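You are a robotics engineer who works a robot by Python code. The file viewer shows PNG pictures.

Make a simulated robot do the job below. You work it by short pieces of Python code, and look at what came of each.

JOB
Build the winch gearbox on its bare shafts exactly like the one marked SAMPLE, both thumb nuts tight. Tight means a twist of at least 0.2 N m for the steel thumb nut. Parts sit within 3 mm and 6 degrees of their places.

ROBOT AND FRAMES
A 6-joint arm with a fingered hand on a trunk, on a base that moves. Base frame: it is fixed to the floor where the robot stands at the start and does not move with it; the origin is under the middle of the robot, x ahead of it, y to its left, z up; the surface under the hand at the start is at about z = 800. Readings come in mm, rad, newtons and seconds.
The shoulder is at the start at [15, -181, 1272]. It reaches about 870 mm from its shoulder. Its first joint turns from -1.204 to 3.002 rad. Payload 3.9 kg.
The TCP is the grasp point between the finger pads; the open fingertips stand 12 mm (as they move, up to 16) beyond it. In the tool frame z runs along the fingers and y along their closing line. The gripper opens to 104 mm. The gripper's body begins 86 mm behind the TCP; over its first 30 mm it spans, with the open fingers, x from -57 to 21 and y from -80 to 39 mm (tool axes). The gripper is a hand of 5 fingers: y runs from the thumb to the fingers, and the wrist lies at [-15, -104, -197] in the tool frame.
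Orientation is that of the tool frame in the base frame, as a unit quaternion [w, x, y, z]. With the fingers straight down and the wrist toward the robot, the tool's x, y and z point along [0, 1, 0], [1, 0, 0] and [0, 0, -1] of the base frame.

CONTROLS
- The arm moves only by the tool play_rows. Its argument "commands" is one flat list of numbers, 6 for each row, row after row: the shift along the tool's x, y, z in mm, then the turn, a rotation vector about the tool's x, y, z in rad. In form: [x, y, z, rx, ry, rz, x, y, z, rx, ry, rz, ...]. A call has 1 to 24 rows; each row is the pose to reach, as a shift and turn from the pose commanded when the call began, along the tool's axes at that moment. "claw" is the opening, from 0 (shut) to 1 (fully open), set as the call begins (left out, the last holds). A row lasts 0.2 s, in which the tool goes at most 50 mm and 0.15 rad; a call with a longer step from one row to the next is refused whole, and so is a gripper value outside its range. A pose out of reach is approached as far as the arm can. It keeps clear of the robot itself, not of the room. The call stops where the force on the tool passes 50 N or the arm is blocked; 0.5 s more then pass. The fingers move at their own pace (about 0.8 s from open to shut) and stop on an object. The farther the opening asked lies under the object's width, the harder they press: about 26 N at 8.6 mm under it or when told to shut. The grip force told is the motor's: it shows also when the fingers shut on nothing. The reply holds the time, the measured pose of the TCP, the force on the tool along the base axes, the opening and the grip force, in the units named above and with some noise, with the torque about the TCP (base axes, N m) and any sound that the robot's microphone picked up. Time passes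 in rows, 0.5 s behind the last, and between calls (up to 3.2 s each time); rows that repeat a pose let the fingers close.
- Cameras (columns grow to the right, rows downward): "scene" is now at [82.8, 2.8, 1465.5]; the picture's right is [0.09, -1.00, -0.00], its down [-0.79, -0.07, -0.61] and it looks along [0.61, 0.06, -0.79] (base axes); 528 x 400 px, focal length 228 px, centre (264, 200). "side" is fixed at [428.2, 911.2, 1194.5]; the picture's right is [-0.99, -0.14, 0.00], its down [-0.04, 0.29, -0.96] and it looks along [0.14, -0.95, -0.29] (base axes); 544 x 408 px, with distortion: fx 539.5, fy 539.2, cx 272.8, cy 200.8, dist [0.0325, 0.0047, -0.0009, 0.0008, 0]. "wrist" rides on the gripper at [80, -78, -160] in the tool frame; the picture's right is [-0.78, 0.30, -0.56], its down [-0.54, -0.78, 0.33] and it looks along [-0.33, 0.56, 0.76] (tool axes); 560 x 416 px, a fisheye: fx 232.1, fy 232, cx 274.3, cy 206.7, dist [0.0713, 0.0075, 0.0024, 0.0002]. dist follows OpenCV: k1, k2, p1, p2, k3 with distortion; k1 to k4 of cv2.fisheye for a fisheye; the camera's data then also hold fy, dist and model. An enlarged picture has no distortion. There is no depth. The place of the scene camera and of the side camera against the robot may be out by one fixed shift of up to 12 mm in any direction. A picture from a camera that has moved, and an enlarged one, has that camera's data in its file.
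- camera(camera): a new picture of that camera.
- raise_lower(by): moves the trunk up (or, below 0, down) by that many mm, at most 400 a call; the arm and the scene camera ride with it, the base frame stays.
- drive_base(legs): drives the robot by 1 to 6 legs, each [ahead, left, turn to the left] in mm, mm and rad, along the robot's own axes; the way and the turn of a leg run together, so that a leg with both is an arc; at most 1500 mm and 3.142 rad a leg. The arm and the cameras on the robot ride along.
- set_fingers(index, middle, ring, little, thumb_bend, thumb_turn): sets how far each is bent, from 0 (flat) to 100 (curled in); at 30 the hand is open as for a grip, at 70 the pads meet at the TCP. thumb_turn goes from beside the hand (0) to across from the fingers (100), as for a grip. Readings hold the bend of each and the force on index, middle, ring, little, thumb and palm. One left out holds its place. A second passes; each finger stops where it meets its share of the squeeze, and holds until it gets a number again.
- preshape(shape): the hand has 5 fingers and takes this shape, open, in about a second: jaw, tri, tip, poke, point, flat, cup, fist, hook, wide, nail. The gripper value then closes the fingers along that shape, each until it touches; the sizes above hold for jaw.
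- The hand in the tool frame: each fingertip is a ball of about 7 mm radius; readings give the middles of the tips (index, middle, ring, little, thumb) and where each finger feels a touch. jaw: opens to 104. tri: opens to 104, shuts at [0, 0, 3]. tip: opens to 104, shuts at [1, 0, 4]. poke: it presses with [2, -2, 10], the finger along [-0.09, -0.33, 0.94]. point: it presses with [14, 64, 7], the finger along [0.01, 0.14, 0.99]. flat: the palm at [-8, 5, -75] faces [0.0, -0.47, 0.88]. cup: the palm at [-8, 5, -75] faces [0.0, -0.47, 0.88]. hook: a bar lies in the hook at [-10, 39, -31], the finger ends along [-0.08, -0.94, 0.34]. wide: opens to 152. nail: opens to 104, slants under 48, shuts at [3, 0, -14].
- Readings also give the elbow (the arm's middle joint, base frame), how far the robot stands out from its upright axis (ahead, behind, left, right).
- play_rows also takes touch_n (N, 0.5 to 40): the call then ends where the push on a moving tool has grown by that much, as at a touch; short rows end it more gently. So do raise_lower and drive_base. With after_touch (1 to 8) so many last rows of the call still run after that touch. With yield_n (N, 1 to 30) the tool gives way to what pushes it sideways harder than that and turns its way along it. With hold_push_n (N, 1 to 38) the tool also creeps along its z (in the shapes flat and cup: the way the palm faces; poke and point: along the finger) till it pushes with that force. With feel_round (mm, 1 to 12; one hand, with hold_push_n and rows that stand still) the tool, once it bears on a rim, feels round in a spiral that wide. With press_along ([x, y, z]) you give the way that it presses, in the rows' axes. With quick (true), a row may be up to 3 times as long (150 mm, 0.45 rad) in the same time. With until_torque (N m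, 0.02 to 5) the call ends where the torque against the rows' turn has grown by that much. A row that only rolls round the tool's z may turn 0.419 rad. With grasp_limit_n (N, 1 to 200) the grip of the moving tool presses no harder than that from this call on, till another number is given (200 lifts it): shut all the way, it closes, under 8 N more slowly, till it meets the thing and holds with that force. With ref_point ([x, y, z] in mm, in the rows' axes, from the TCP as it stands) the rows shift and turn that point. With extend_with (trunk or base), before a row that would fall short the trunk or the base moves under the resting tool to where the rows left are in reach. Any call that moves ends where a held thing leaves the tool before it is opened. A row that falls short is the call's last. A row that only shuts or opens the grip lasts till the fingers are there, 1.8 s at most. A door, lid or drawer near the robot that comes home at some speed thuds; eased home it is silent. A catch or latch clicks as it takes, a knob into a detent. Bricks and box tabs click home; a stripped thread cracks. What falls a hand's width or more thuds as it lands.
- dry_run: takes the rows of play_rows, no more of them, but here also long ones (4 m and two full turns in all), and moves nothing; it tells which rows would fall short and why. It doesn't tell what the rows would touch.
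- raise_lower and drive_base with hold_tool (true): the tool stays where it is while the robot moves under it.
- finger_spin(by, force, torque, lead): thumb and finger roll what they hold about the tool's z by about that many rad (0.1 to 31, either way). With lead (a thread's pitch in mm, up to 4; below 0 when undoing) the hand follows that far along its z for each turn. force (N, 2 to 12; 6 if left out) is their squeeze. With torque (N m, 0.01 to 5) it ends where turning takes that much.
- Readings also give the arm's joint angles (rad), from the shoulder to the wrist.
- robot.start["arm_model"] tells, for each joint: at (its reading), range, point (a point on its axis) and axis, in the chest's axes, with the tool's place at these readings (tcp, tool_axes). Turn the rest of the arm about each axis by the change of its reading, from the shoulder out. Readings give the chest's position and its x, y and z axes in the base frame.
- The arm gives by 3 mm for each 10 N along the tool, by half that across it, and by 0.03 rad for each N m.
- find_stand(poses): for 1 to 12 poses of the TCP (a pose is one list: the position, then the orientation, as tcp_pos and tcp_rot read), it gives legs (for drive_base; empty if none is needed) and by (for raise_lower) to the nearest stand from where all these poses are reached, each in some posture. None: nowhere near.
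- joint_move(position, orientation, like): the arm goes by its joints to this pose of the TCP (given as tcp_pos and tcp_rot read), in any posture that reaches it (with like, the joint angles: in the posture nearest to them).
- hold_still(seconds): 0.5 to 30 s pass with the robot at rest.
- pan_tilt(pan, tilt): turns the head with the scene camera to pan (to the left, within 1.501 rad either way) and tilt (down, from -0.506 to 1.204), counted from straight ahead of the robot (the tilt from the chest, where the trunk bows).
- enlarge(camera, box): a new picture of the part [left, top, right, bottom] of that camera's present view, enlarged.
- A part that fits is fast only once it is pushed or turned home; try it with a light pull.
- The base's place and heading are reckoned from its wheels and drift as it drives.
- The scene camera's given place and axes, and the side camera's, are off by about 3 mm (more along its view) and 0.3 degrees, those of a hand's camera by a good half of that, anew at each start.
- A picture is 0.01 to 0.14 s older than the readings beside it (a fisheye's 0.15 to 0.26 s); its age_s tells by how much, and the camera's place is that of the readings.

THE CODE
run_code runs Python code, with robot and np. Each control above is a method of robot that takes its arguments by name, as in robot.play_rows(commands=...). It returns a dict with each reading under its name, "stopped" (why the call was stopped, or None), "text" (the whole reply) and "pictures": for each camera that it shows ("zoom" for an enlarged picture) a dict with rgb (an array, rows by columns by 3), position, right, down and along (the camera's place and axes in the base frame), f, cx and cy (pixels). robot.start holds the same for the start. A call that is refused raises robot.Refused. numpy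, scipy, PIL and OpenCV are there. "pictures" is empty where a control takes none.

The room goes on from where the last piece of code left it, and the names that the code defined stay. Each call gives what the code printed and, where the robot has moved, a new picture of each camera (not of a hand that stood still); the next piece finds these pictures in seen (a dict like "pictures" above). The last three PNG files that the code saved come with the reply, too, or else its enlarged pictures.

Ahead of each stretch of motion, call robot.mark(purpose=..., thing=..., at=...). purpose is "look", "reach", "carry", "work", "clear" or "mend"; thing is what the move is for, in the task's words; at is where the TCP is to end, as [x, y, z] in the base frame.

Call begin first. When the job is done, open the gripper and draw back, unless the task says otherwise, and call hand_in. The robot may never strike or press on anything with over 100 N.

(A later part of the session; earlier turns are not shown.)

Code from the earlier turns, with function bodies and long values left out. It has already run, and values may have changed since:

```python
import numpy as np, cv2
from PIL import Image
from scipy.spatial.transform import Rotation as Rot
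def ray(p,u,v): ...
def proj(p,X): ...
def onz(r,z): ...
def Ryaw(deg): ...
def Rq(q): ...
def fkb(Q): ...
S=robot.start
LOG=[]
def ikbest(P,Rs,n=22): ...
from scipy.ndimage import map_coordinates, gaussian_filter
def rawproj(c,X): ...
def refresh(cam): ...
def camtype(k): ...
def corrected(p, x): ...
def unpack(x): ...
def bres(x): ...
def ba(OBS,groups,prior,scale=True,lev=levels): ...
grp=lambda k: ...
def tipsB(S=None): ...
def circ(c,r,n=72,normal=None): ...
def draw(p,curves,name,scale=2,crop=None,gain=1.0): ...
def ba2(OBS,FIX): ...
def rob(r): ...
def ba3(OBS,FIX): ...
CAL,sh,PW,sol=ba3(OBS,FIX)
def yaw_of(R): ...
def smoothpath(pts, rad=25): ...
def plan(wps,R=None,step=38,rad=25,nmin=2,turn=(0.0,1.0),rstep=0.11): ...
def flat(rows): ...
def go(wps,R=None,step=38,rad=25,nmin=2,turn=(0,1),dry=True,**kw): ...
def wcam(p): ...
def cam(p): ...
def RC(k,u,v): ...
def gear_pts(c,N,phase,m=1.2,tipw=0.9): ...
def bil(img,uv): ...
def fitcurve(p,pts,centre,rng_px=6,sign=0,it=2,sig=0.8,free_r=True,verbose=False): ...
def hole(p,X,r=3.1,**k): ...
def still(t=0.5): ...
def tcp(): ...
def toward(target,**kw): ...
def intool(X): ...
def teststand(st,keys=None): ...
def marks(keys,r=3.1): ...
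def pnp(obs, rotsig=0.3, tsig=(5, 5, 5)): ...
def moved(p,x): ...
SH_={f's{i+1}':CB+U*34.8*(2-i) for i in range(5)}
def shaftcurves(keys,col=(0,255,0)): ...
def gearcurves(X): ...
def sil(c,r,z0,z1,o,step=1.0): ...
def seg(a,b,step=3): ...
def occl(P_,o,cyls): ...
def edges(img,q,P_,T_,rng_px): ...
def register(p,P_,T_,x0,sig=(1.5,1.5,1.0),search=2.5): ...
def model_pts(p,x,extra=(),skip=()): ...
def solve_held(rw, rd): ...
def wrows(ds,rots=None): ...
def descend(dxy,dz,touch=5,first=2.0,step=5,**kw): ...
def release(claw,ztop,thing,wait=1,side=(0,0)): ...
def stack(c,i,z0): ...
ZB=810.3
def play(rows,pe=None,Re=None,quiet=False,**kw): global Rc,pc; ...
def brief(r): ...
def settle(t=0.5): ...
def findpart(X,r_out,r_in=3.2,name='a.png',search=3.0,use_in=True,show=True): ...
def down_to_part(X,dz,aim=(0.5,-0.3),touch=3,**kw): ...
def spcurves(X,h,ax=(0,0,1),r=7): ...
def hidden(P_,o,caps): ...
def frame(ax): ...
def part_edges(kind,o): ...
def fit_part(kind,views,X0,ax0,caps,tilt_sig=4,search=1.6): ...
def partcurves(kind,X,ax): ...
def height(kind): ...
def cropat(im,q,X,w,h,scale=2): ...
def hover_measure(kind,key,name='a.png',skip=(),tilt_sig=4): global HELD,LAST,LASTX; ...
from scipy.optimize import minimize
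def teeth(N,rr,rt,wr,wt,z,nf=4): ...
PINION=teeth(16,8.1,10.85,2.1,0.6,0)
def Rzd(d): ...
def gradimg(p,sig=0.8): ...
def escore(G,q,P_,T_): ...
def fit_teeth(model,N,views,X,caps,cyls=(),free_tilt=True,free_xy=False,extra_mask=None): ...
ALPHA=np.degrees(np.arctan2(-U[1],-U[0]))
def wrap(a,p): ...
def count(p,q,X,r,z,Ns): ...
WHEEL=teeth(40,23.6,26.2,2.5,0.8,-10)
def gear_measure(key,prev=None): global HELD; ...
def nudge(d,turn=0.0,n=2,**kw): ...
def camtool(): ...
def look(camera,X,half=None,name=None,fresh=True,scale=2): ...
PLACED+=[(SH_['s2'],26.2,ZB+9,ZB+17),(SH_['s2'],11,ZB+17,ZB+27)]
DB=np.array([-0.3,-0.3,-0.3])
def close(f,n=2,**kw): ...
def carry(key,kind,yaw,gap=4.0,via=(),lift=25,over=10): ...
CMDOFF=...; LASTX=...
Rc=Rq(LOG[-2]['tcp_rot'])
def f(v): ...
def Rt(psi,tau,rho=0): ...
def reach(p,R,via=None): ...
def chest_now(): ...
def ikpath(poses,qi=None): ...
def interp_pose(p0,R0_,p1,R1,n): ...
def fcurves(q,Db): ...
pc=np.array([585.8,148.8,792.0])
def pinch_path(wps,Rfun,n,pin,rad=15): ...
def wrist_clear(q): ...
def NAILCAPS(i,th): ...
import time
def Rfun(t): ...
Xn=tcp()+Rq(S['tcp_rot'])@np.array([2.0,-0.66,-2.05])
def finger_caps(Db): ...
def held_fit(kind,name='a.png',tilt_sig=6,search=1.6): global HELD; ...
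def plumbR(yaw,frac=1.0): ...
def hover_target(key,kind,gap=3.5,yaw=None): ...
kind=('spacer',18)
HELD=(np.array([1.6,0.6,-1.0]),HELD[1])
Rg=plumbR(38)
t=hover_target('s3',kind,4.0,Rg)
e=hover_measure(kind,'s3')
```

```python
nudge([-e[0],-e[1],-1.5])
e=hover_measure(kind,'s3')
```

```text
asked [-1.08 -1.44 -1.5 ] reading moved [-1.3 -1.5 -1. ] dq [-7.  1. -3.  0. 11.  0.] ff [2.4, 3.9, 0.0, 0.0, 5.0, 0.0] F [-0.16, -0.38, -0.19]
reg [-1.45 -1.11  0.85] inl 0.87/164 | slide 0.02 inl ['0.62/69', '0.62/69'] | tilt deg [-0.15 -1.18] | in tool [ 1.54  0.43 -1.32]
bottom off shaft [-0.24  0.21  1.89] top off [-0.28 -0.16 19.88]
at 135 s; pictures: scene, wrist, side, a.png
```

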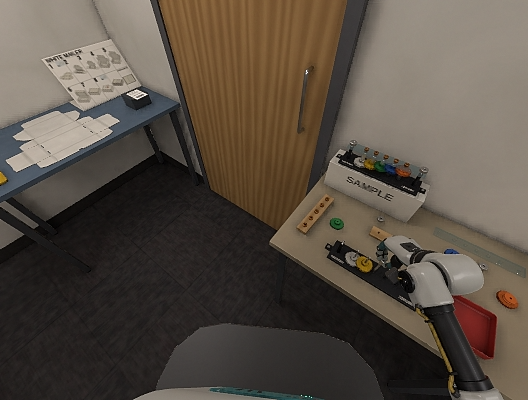

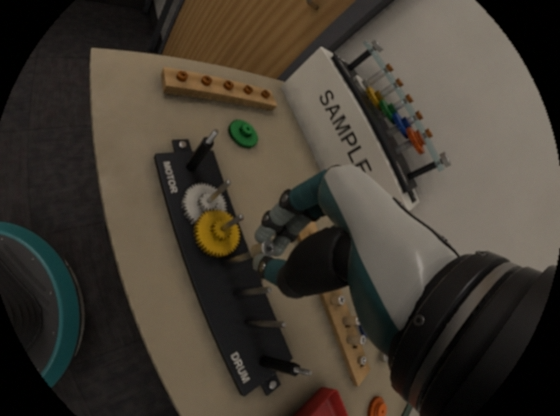

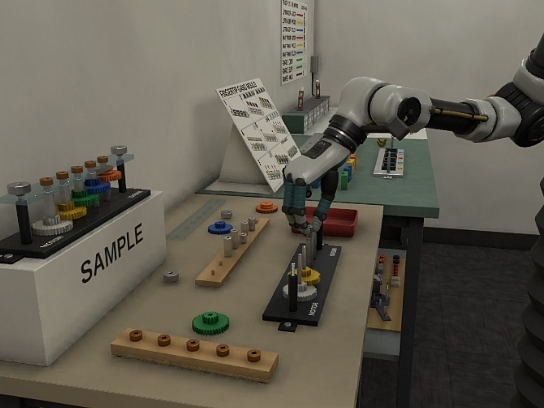

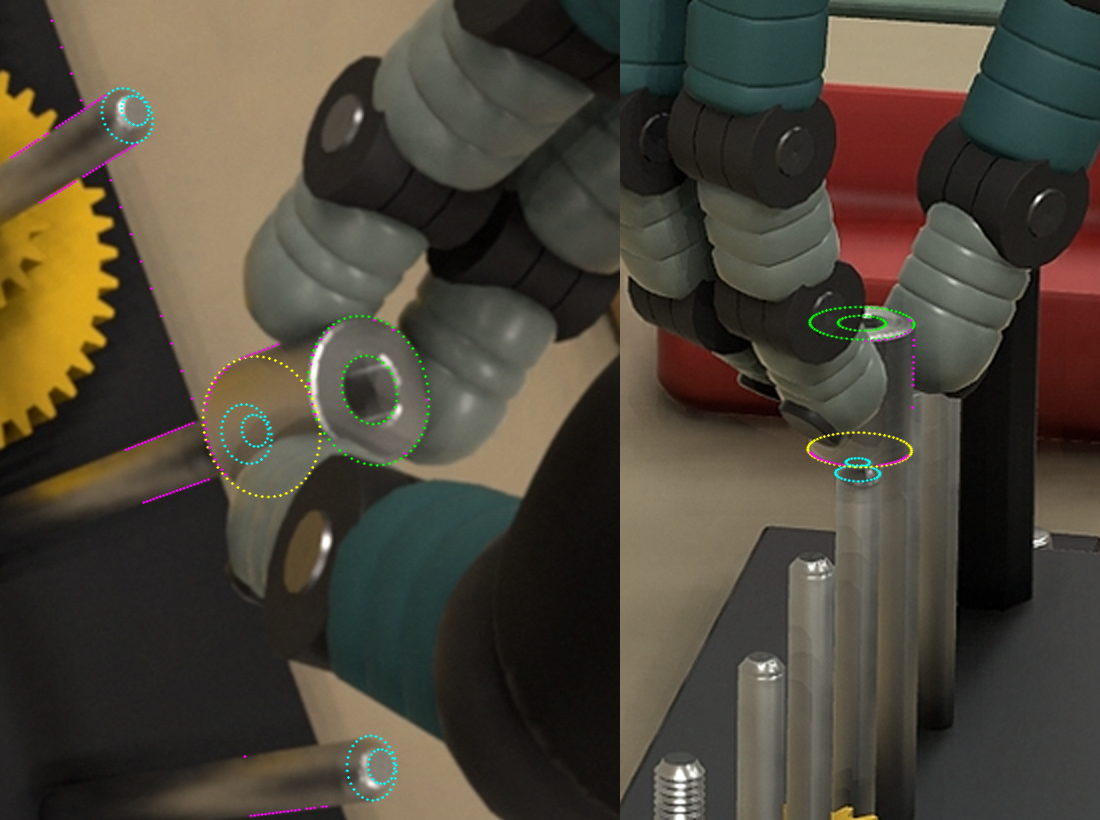

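```python
r=descend(-e[:2],pc[2]-850,touch=3.5)
print(S['finger forces'])
look('wrist',tcp(),60,'a.png',scale=1)
look('side',tcp(),45,'b.png')
```

```text
t 138.0 | pos [491.9, 84.2, 849.0] cmd [492.49  84.   850.  ] | F [-0.5, 1.8, 0.2] | w 4.7 gf 5.8 ff [3.0, 3.6, 0.0, 0.1, 4.7, 0.1] | tips [9.2, 11.1, 4.0] [1.3, -10.8, 3.7]
   > touch: [[4.2, 7.0, 3.2], [-4.9, 3.7, 3.5], -, -, [0.4, -5.2, 2.8]]
[3.0, 3.6, 0.0, 0.1, 4.7, 0.1]
at 138 s; pictures: scene, wrist, side, a.png, b.png
```

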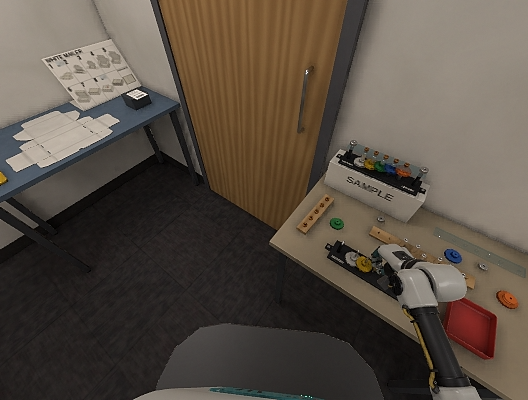

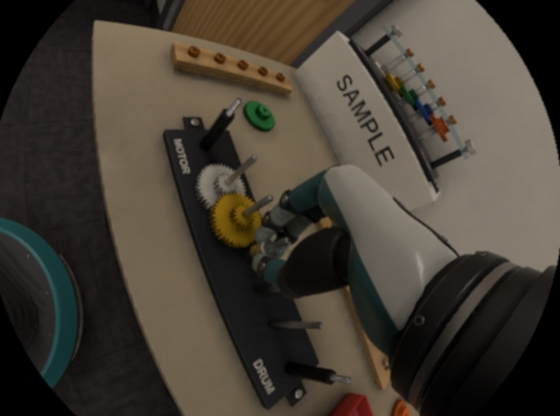

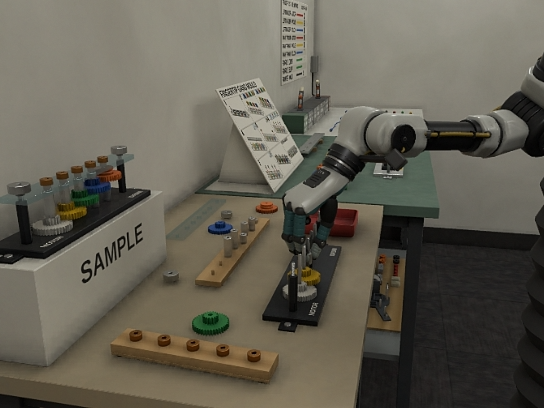

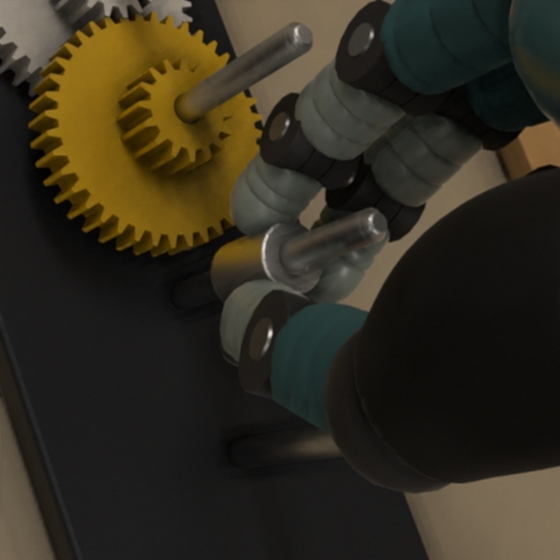

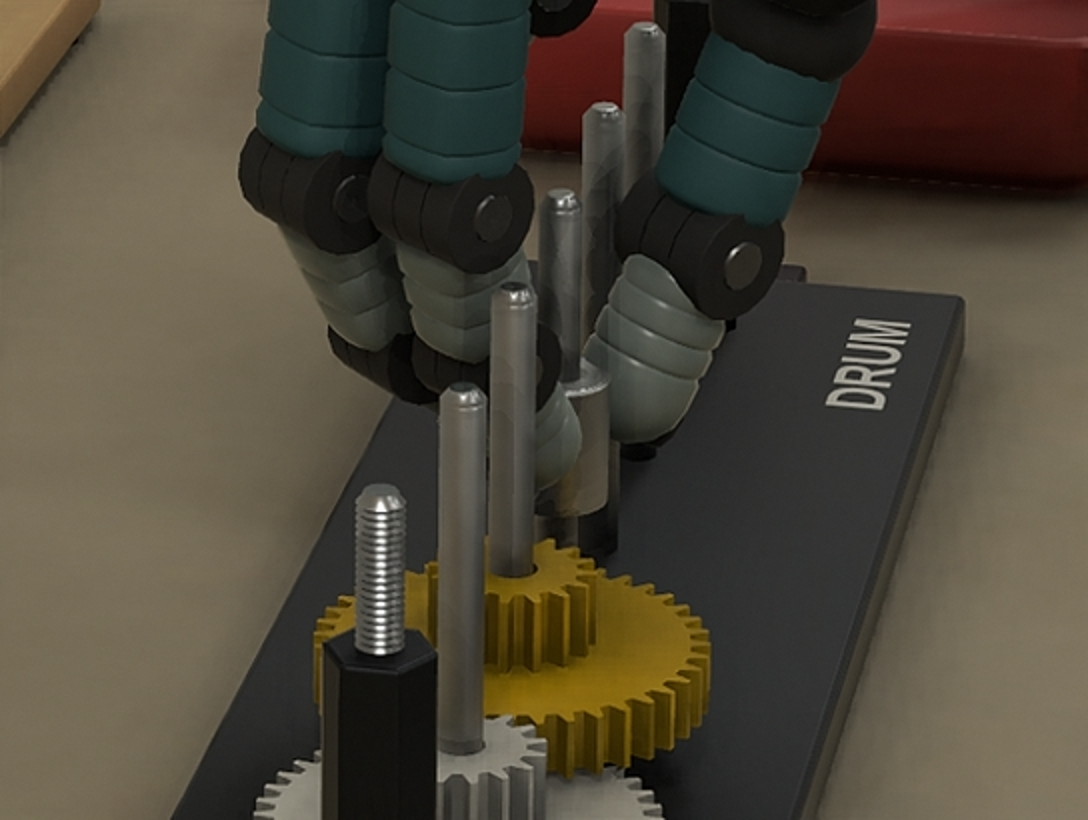

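```python
r=release(0.2,897,'18 mm spacer')
PLACED.append((SH_['s3'].copy(),7,ZB,ZB+18))
g=np.array(PW['green'])+DB
robot.mark(purpose='reach',thing='green gear',at=[float(g[0]),float(g[1]),float(g[2]+1)])
r=go([[pc[0]+50,pc[1]+40,899],[g[0]-15,g[1]-20,880],[g[0],g[1],g[2]+30],[g[0],g[1],g[2]+15]],R=38,claw=0.30,rad=28,step=34)
settle();print(S['fingertips'])
X=findpart(g,None)
look('scene',SH_['s3']-[0,0,40],30,'b.png')
```

```text
t 139.9 | pos [492.0, 84.5, 897.1] cmd [492.49  84.   897.  ] | F [-0.1, -0.2, 0.1] | w 19.9 gf 0.0 ff [0.0, 0.0, 0.1, 0.0, 0.0, 0.1] | tips [9.0, 18.1, 4.3] [0.4, -18.3, 3.5]
t 143.0 | pos [616.5, 252.2, 832.6] cmd [615.26 252.12 833.19] | F [0.1, -0.2, 0.5] | w 28.7 gf 0.1 ff [0.0, 0.1, 0.0, 0.0, 0.0, 0.0] | tips [8.5, 23.3, 4.1] [0.3, -23.5, 2.7]
[[8.5, 23.3, 4.1], [-7.8, 21.9, 3.6], [-25.1, -6.6, -56.7], [-36.7, -8.5, -63.1], [0.3, -23.5, 2.7]]
part [615.37 252.14 818.19] in tool [ 0.86 -1.   14.3 ] score 4.43
at 143 s; pictures: scene, wrist, side, a.png, b.png
```

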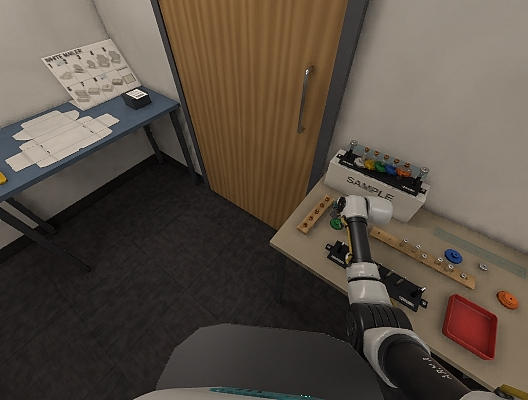

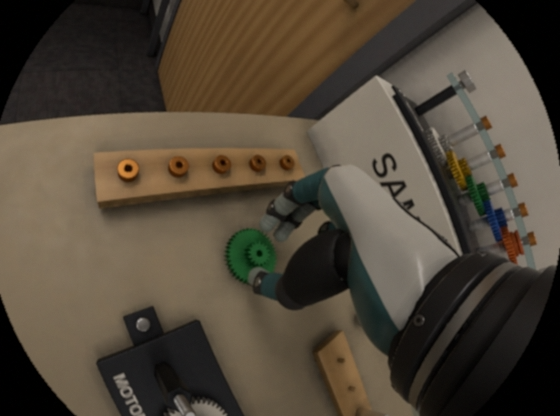

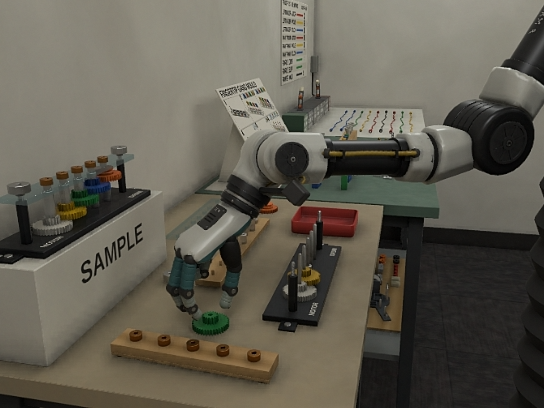

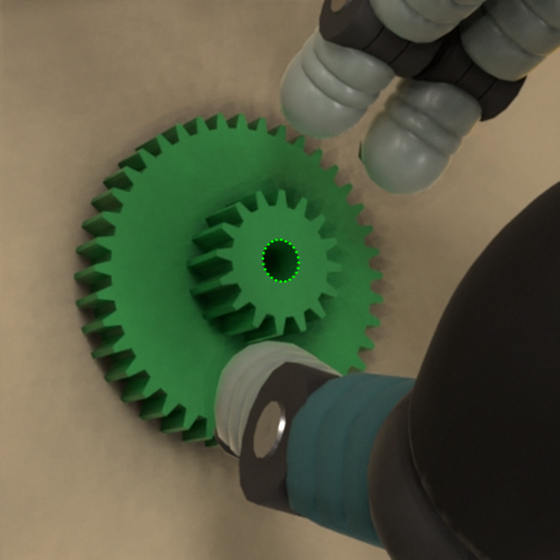

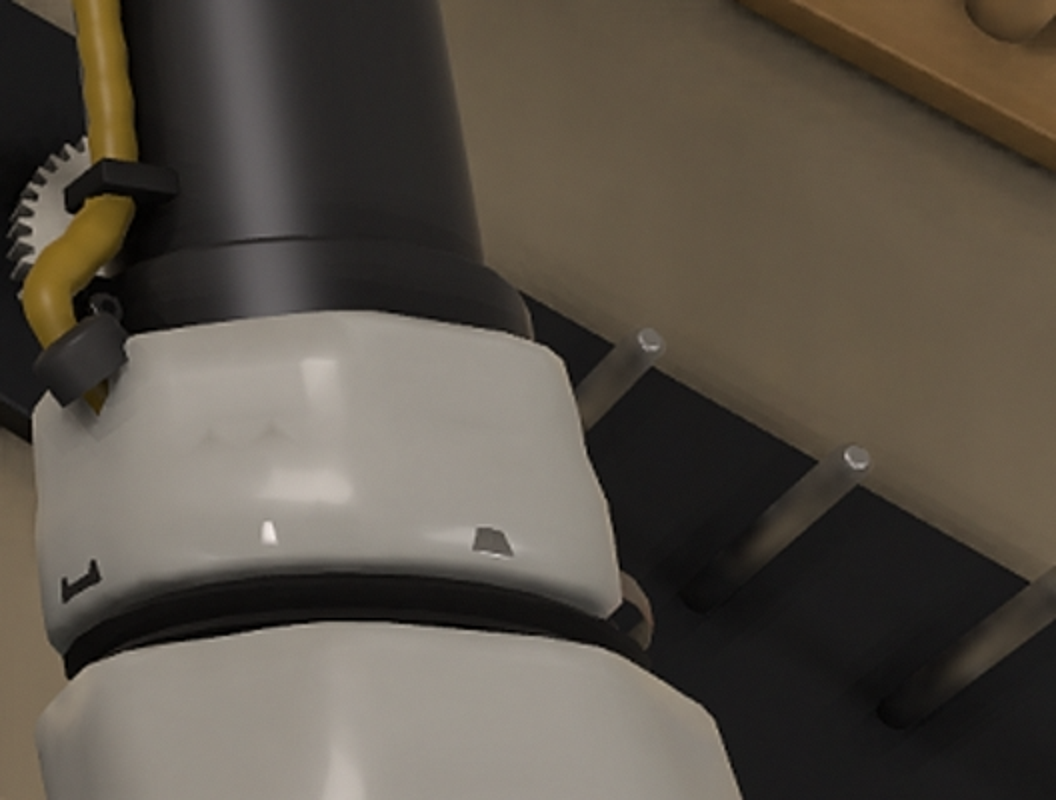

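```python
r=down_to_part(X,12.0,aim=(0.6,-0.3),claw=0.27,touch=2.5)
print(intool(X))
close(10)
print(S['fingertips'],S['finger forces'])
X=findpart(X,None)
look('side',X,35,'b.png')
```

```text
t 144.8 | pos [614.6, 251.6, 820.5] cmd [614.55 251.89 821.19] | F [-1.2, -0.2, -0.1] | w 27.5 gf 0.1 ff [0.1, 0.4, 0.0, 0.0, 0.0, 0.0] | tips [8.8, 20.9, 4.2] [0.0, -22.1, 2.7]
   > touch: [-, [-12.1, 20.0, 12.2], -, -, -]
[-0.04  0.93  2.31]
t 146.0 | pos [614.9, 252.4, 818.3] cmd [614.55 251.89 821.19] | F [-0.7, -0.1, 2.3] | w 11.6 gf 6.9 ff [2.4, 4.2, 0.0, 0.1, 7.9, 0.0] | tips [9.4, 12.0, 3.8] [0.5, -15.6, 3.2]
   > mean force: [0.19, 0.05, 1.21]
   > touch: [[6.4, 6.5, 3.8], [-6.5, 7.7, 3.5], -, -, [0.0, -10.1, 4.9]]
[[9.4, 12.0, 3.8], [-9.0, 12.4, 4.0], [-24.8, -6.8, -56.9], [-36.0, -8.2, -64.1], [0.5, -15.6, 3.2]] [2.4, 4.2, 0.0, 0.1, 7.9, 0.0]
part [612.21 251.6  818.19] in tool [ 1.03 -2.61  0.09] score 3.63
at 146 s; pictures: scene, wrist, side, a.png, b.png
```

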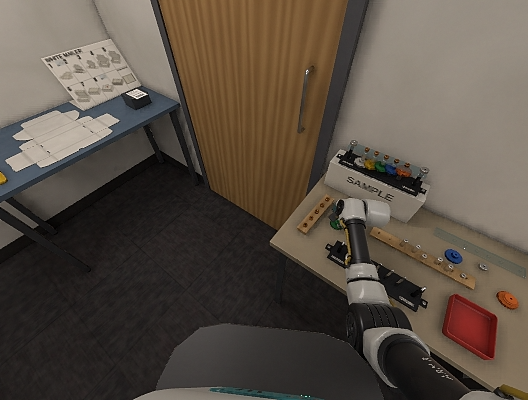

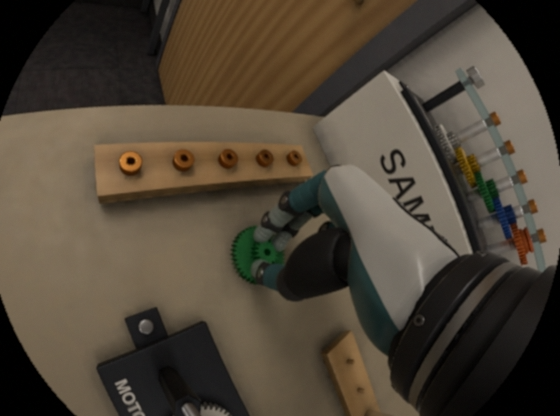

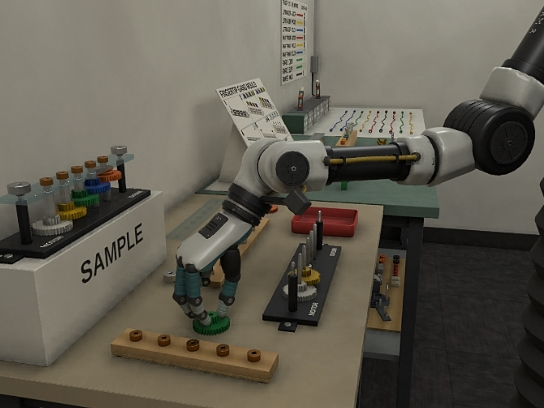

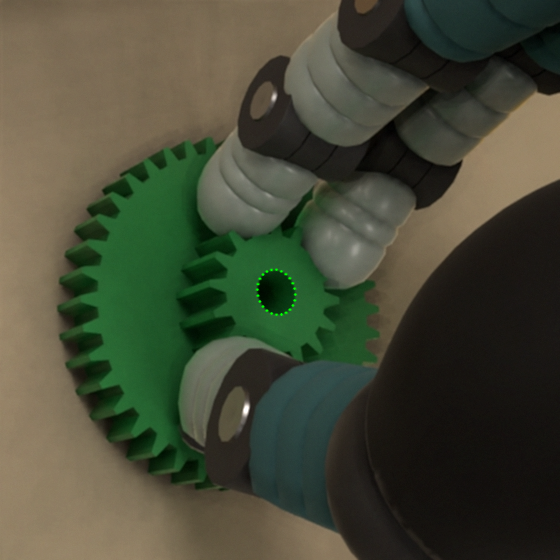

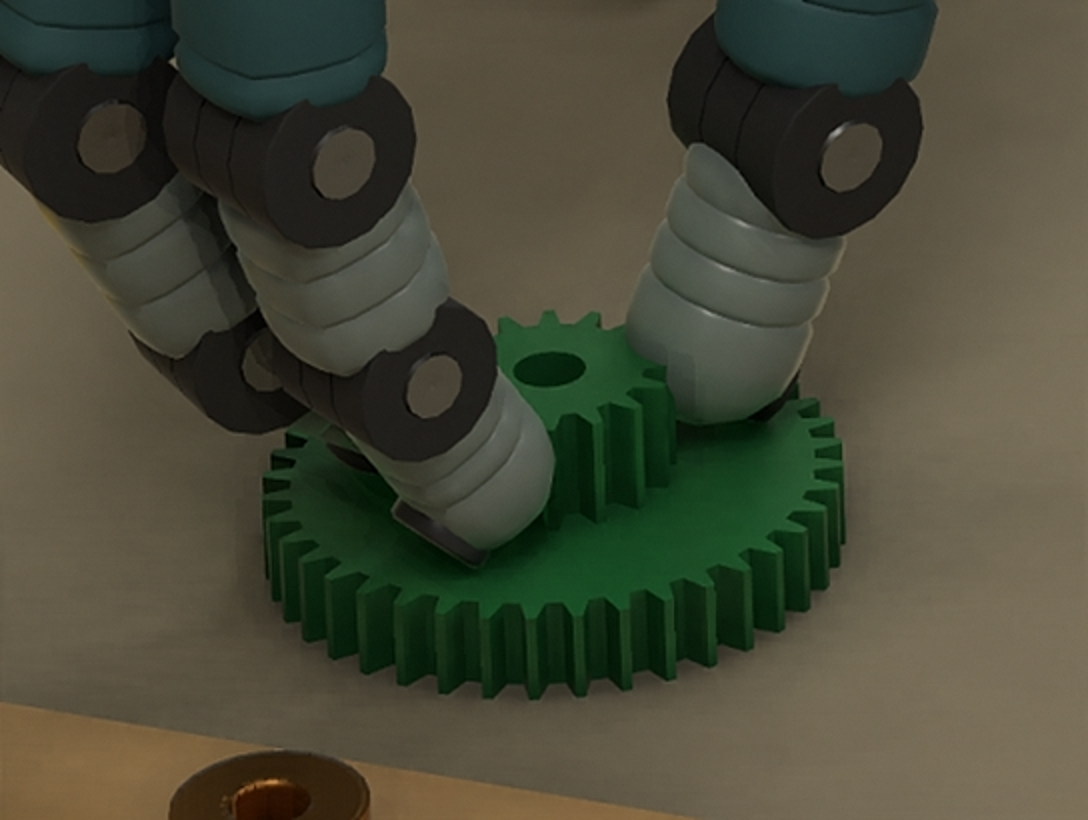

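```python
HELD=(np.array([1.0,-2.3,1.2]),np.array([0,0,-1.0]))
kind=('gear',);PIN_R=11
LASTX=np.array([-0.8,-0.8,0,0,0,0.]);CMDOFF=np.array([0.2,0.3,0.0])
robot.mark(purpose='carry',thing='green gear',at=[493.0,87.6,847.5])
r=carry('s3',kind,38,gap=4.5,over=8,via=[[575,175,905]])
print(S['finger forces'])
e,turn=gear_measure('s3','s2')
```

```text
t 149.3 | pos [496.1, 89.8, 901.3] cmd [494.48  87.18 900.85] | F [-0.1, -0.5, 0.5] | w 9.4 gf 9.9 ff [5.0, 7.7, 0.1, 0.0, 9.2, 0.0] | tips [8.5, 11.3, 4.1] [2.2, -14.0, 2.7]
   > touch: [[5.8, 7.8, 3.4], [-5.9, 7.4, 4.3], -, -, [1.6, -9.2, 2.9]]
[5.0, 7.7, 0.1, 0.0, 9.3, 0.0]
reg [-1.38 -0.01  0.15] inl 0.86/146 | slide 1.26 inl ['0.78/58', '0.53/51'] | tilt deg [-0.1   0.05] | in tool [ 1.53 -1.54 -0.71]
bottom off shaft [1.17 2.46 5.9 ] top off [ 1.13  2.47 23.9 ]
wheel phase -2.60 tilt [0.08 2.91] d [ 0.15 -0.09  0.  ] score 5.27 | BOTTOM off [1.26 1.48 5.92]
pinion phase -0.74 [ 0.09 -0.05  0.  ] score 3.68 | TURN (deg, about up) -0.07
at 150 s; pictures: scene, wrist, side, a.png
```

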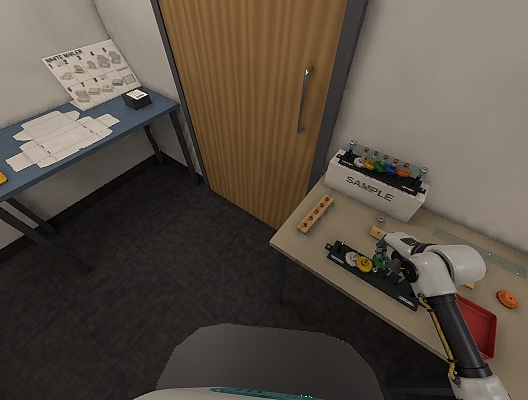

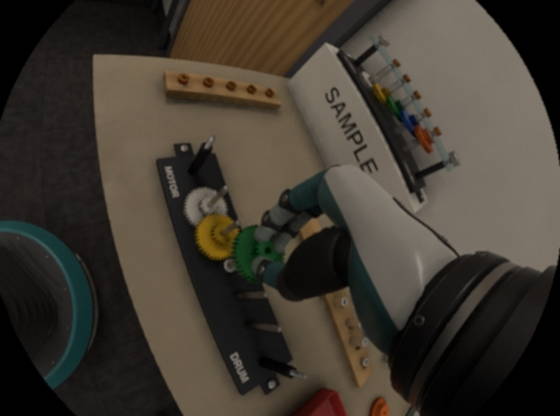

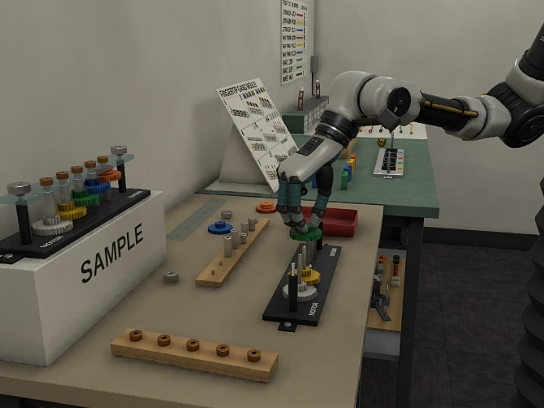

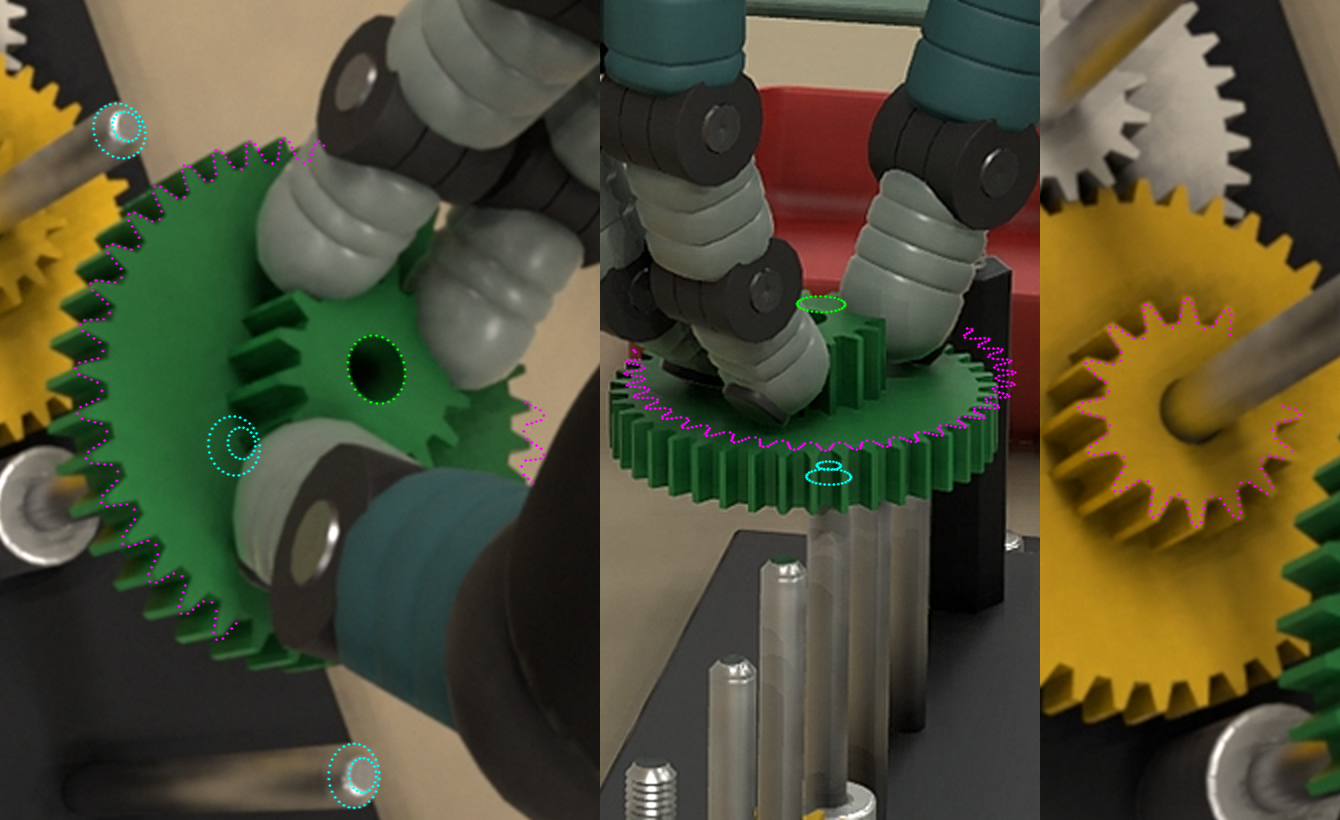

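```python
def gear_fit(pw,qw,pd,qd,X0,caps,ax0=(0,0,1),srange=4,PR=11):
    """X0: top centre, on the hand camera's ray through the bore"""
    Gw,Gd=gradimg(pw),gradimg(pd);rayd=(X0-qw['position']);rayd/=np.linalg.norm(rayd)
    WP,WT=WHEEL;t_=np.linspace(0,2*np.pi,48,endpoint=False);BP=np.stack([3.2*np.cos(t_),3.2*np.sin(t_),0*t_],1);BT=np.stack([-np.sin(t_),np.cos(t_),0*t_],1)
    def vis(P,p,q,X):
        Pw=X+P;m=~hidden(Pw,q['position'],[(a,b,r+1.2) for a,b,r in caps])&~occl(Pw,q['position'],[(X,PR+0.5,X[2]-9.5,X[2])] if P[0,2]<-1 else [])
        uv=proj(q,Pw);return m&(uv>10).all(1)&(uv<np.array(p['rgb'].shape[1::-1])-10).all(1)
    sets=[]
    for G,p,q,w in ((Gw,pw,qw,1),(Gd,pd,qd,0)):
        m=vis(WP,p,q,X0);sets.append((G,q,WP[m],WT[m],w,1.0))
        h=(q['position']-X0)*[1,1,0];h/=np.linalg.norm(h);Pb=WP+[0,0,-8];rr=np.hypot(Pb[:,0],Pb[:,1])
        m=vis(Pb,p,q,X0)&((Pb@h)/rr>0.45)&(rr>25.3);sets.append((G,q,Pb[m],WT[m],w,0.5))
    m=vis(BP,pw,qw,X0);sets.append((Gw,qw,BP[m],BT[m],1,0.6))
    hh=np.cross(np.cross(rayd,[0,0,1.]),rayd);hh/=np.linalg.norm(hh)
    def pose(v): return X0+rayd*v[3]+np.array([v[4],v[5],0])*0.2,frame([v[1]*0.0175,v[2]*0.0175,1])@Rzd(v[0])
    def sc(v):
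        X,A=pose(v);s=0
        for G,q,P,T,w,k in sets:
            if len(P)>5: s+=k*escore(G,q,X+P@A.T+(np.array([v[6],0,0])*0.2 if not w else 0),T@A.T)
        return -s+0.004*(v[4]**2+v[5]**2)+0.01*v[6]**2
    c=[];t0=np.degrees(np.array(ax0[:2])/ax0[2])
    for s in np.arange(-srange,srange+.1,0.8):
        for tx in t0[0]+np.arange(-4,4.1,2):
            for ty in t0[1]+np.arange(-4,4.1,2):
                for ph in np.arange(-4.5,4.5,1.125): v=[ph,tx,ty,s,0,0,0];c.append((sc(v),v))
    c.sort(key=lambda a:a[0]);res=[]
    for s0,v in c[:6]:
        r=minimize(sc,v,method='Nelder-Mead',options=dict(xatol=0.02,fatol=1e-4,initial_simplex=np.array(v)+np.vstack([np.zeros(7),np.diag([.4,.8,.8,.4,1,1,1])])));res.append((r.fun,r.x))
    res.sort(key=lambda a:a[0]);v=res[0][1];X,A=pose(v)
    print('gear fit',[round(-a,2) for a,_ in res],v)
    return X,A[:,2],v[0],np.array([v[6]*0.2,0,0]),[X+P@A.T+(np.array([v[6],0,0])*0.2 if not w else 0) for G,q,P,T,w,k in sets]
def bore_ray(p,q,X,r=3.2,search=3.0):
    img=gaussian_filter(p['rgb'].astype(float),(1,1,0));gx=np.gradient(img,axis=1);gy=np.gradient(img,axis=0)
    pts=circ(X,r,60);uv=proj(q,pts);nm=uv-proj(q,X);nm/=np.linalg.norm(nm,axis=1)[:,None];best=None
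    for dx in np.arange(-search,search+.01,0.15):
        for dy in np.arange(-search,search+.01,0.15):
            ui=np.clip(proj(q,pts+[dx,dy,0]).astype(int),0,559)
            sc=np.sqrt(np.linalg.norm(gx[ui[:,1],ui[:,0]]*nm[:,:1]+gy[ui[:,1],ui[:,0]]*nm[:,1:],axis=1)).mean()
            if best is None or sc>best[0]: best=(sc,dx,dy)
    X=np.array(X)+[best[1],best[2],0];uv=fitcurve(q,circ(X,r,80),X,rng_px=2.5);return onz(ray(q,*uv),X[2])
def gear_measure(key,prev=None,srange=4):
    global HELD,LASTX,LAST
    R=Rq(S['tcp_rot']);Xg=tcp()+R@HELD[0]-LASTX[:3]
    pw=look('wrist',(Xg+SH_[key])/2+LASTX[:3],half=60);pd=look('side',Xg-[0,0,9])
    P_,T_=model_pts(pw,LASTX,extra=[(Xg,28,Xg[2]-18,Xg[2]-10)])
    x1,Pm,inl=register(pw,P_,T_,LASTX,search=2.6);LASTX=x1;qd=cam(pd)
    Xg=tcp()+R@HELD[0]-x1[:3];caps=finger_caps(x1[:3])
    p2=look('wrist',Xg+x1[:3]-[0,0,8]);q2=moved(p2,x1)
    X0=bore_ray(p2,q2,Xg)
    X,ax,ph,sl,pts=gear_fit(p2,q2,pd,qd,X0,caps,R@HELD[1],srange,PIN_R)
    HELD=(R.T@(X+x1[:3]-tcp()),R.T@ax);B=X+sl/2-ax*18
    print('reg',x1[:3],'inl %.2f/%d'%(inl.mean(),len(inl)),'in tool',HELD[0],'side-wrist',sl)
    print('wheel phase %.2f'%ph,'tilt',np.degrees(ax[:2]),'| BOTTOM off',B-SH_[key])
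    qw=moved(pw,x1)
    a=draw(qw,shaftcurves(SH_,(0,255,255))+[(np.vstack([pts[0],pts[1]]),(255,0,255)),(Pm[inl],(255,0,0)),circ(X,3.2,30)],None,gain=1.5)
    b=draw(qd,shaftcurves([key],(0,255,255))+[(np.vstack([pts[2],pts[3]]),(255,0,255)),circ(X+sl,3.2,30)],None,gain=1.3)
    ims=[cropat(a,qw,(X+SH_[key])/2,600,820),cropat(b,qd,X-[0,0,9],440,820)];turn=None
    if prev:
        c=np.r_[SH_[prev][:2],ZB+18+9*(int(prev[1])-1)]
        pp=look('wrist',c+LASTX[:3]);qp=moved(pp,LASTX)
        php,_,dp,sp,tq=fit_teeth(PINION,16,[(pp,qp,np.zeros(3))],c,caps,cyls=[(c,3.4,c[2],877),(X,27,X[2]-18,X[2]-10)],free_tilt=False,free_xy=True)
        a=wrap(php-ALPHA,22.5);want=ALPHA+180-a*16/40+4.5;turn=wrap(want-ph,9)
        print('pinion phase %.2f'%php,dp,'score %.2f'%sp,'| TURN (deg, about up) %.2f'%turn)
        ims.append(cropat(draw(qp,[(tq[0],(255,0,255))],None,gain=1.4),qp,c,300,820))
    Image.fromarray(np.hstack(ims)).save('a.png')
    return B-SH_[key],turn
HELD=(np.array([1.0,-2.3,1.0]),np.array([0,0,-1.0]))
t_=time.time();e,turn=gear_measure('s3','s2');print(time.time()-t_)
```

```text
gear fit [np.float64(15.66), np.float64(15.66), np.float64(15.66), np.float64(15.66), np.float64(15.66), np.float64(14.02)] [-1.35  0.91  0.6   1.08  0.38 -0.27 -2.12]
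reg [-1.41 -0.04  0.56] inl 0.88/145 in tool [ 0.11 -0.25  1.89] side-wrist [-0.42  0.    0.  ]
wheel phase -1.35 tilt [0.92 0.61] | BOTTOM off [3.59 1.82 3.6 ]
pinion phase -0.80 [-0.07 -0.07  0.  ] score 3.76 | TURN (deg, about up) -1.30
17.34675693511963
at 150 s; pictures: a.png
```

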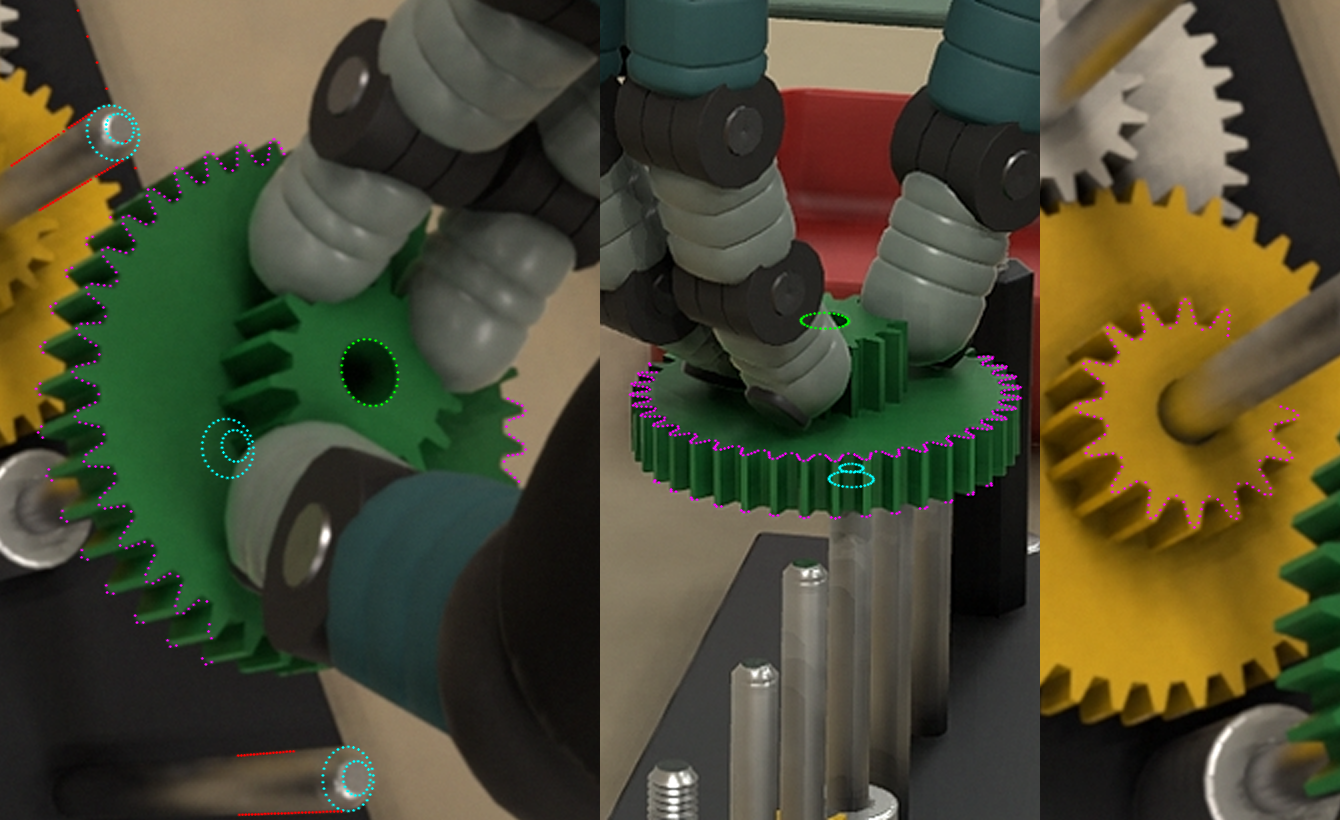

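```python
nudge([-e[0],-e[1],-0.8],turn)
e,turn=gear_measure('s3','s2',srange=1.6)
```

```text
asked [-3.59 -1.82 -0.8 ] reading moved [-3.8 -4.9  0.1] dq [-21.   2.  14. -21.   7.  32.] ff [5.6, 7.5, 0.0, 0.0, 9.6, 0.0] F [0.28, -0.17, -0.32]
gear fit [np.float64(14.73), np.float64(14.72), np.float64(14.39), np.float64(14.39), np.float64(14.39), np.float64(14.16)] [ 0.85  1.27 -1.4  -0.54  0.21 -0.35 -1.29]
reg [-0.35 -2.83  1.52] inl 0.94/98 in tool [-0.68 -0.93  1.45] side-wrist [-0.26  0.    0.  ]
wheel phase 0.85 tilt [ 1.28 -1.4 ] | BOTTOM off [-1.36 -0.68  3.19]
pinion phase -0.76 [ 0.04 -0.16  0.  ] score 3.80 | TURN (deg, about up) -3.51
at 151 s; pictures: scene, wrist, side, a.png
```

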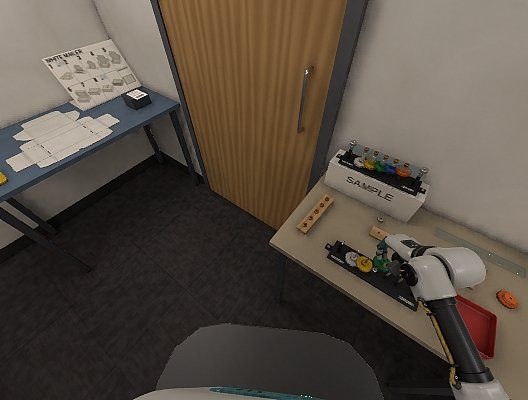

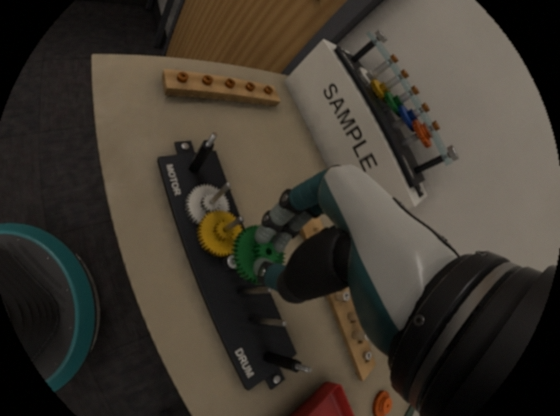

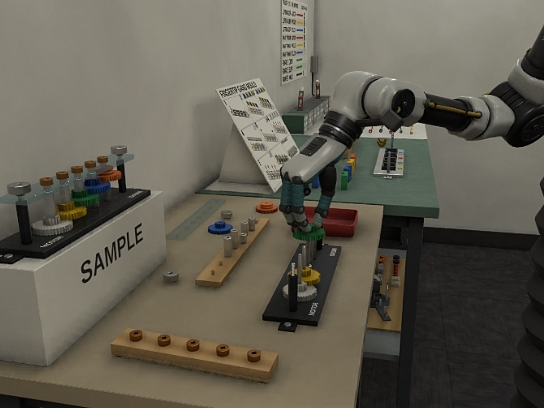

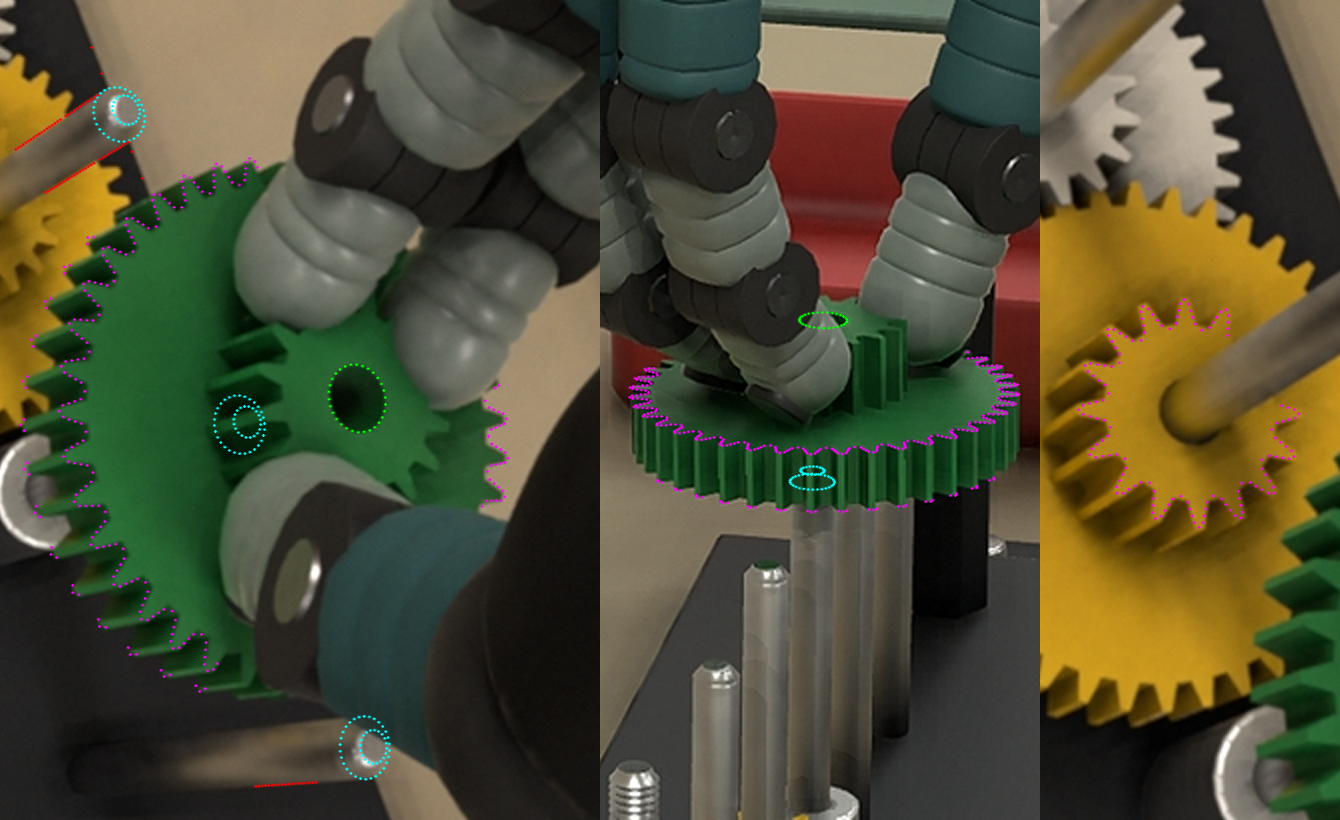

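```python
print(S['fingertips'],S['touch'] if 'touch' in S else '',S['tcp_rot'],yaw_of(Rq(S['tcp_rot'])) if callable(yaw_of) else '', yaw_of(Rc))
for L_ in LOG[-4:]:
    try: print(L_['clock'],L_['tcp_pos'],L_['tcp_rot'],L_['fingertips'][0],L_['fingertips'][1],L_['fingertips'][4],L_['finger forces'])
    except Exception as ex: print(type(L_),str(L_)[:300])
settle(0.5);print(S['fingertips'],S['tcp_pos'],S['tcp_rot'])
e,turn=gear_measure('s3','s2',srange=1.6)
```

```text
[[9.1, 10.4, 2.4], [-8.9, 11.6, 4.4], [-24.5, -3.5, -66.4], [-37.1, -5.8, -69.5], [-1.1, -14.8, 3.0]] [[4.9, 8.6, 2.6], [-5.6, 6.8, 4.4], None, None, [1.2, -10.1, 2.7]] [0.001, 0.448, 0.894, -0.001] 36.767332156136064 36.70411421974221
149.3 [496.1, 89.8, 901.3] [0.001, 0.438, 0.899, 0.001] [8.5, 11.3, 4.1] [-8.9, 11.6, 4.4] [2.2, -14.0, 2.7] [5.0, 7.7, 0.1, 0.0, 9.2, 0.0]
149.8 [496.0, 89.7, 901.2] [0.001, 0.438, 0.899, 0.0] [8.5, 11.3, 4.1] [-8.9, 11.6, 4.4] [2.2, -14.0, 2.7] [5.0, 7.7, 0.1, 0.0, 9.3, 0.0]
150.6 [492.0, 84.9, 901.5] [0.002, 0.448, 0.894, 0.0] [9.1, 10.4, 2.4] [-8.9, 11.6, 4.4] [-0.9, -14.0, 1.9] [5.5, 7.8, 0.0, 0.0, 9.5, 0.1]
151.1 [492.2, 84.8, 901.3] [0.001, 0.448, 0.894, -0.001] [9.1, 10.4, 2.4] [-8.9, 11.6, 4.4] [-1.1, -14.8, 3.0] [5.6, 7.5, 0.0, 0.0, 9.6, 0.0]
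[[9.1, 10.4, 2.4], [-8.9, 11.6, 4.4], [-24.5, -3.5, -66.4], [-37.1, -5.8, -69.5], [-1.1, -14.8, 3.0]] [492.3, 84.9, 901.3] [0.001, 0.448, 0.894, -0.001]
gear fit [np.float64(14.85), np.float64(14.85), np.float64(14.85), np.float64(14.84), np.float64(13.41), np.float64(13.41)] [-0.41  1.44 -1.44 -0.01  0.33 -0.31 -1.61]
reg [-0.37 -2.72  1.58] inl 0.94/101 in tool [-0.5  -0.88  1.44] side-wrist [-0.32  0.    0.  ]
wheel phase -0.41 tilt [ 1.44 -1.44] | BOTTOM off [-1.4  -0.5   3.14]
pinion phase -0.71 [-0.   -0.17  0.  ] score 3.81 | TURN (deg, about up) -2.27
at 152 s; pictures: scene, wrist, side, a.png
```

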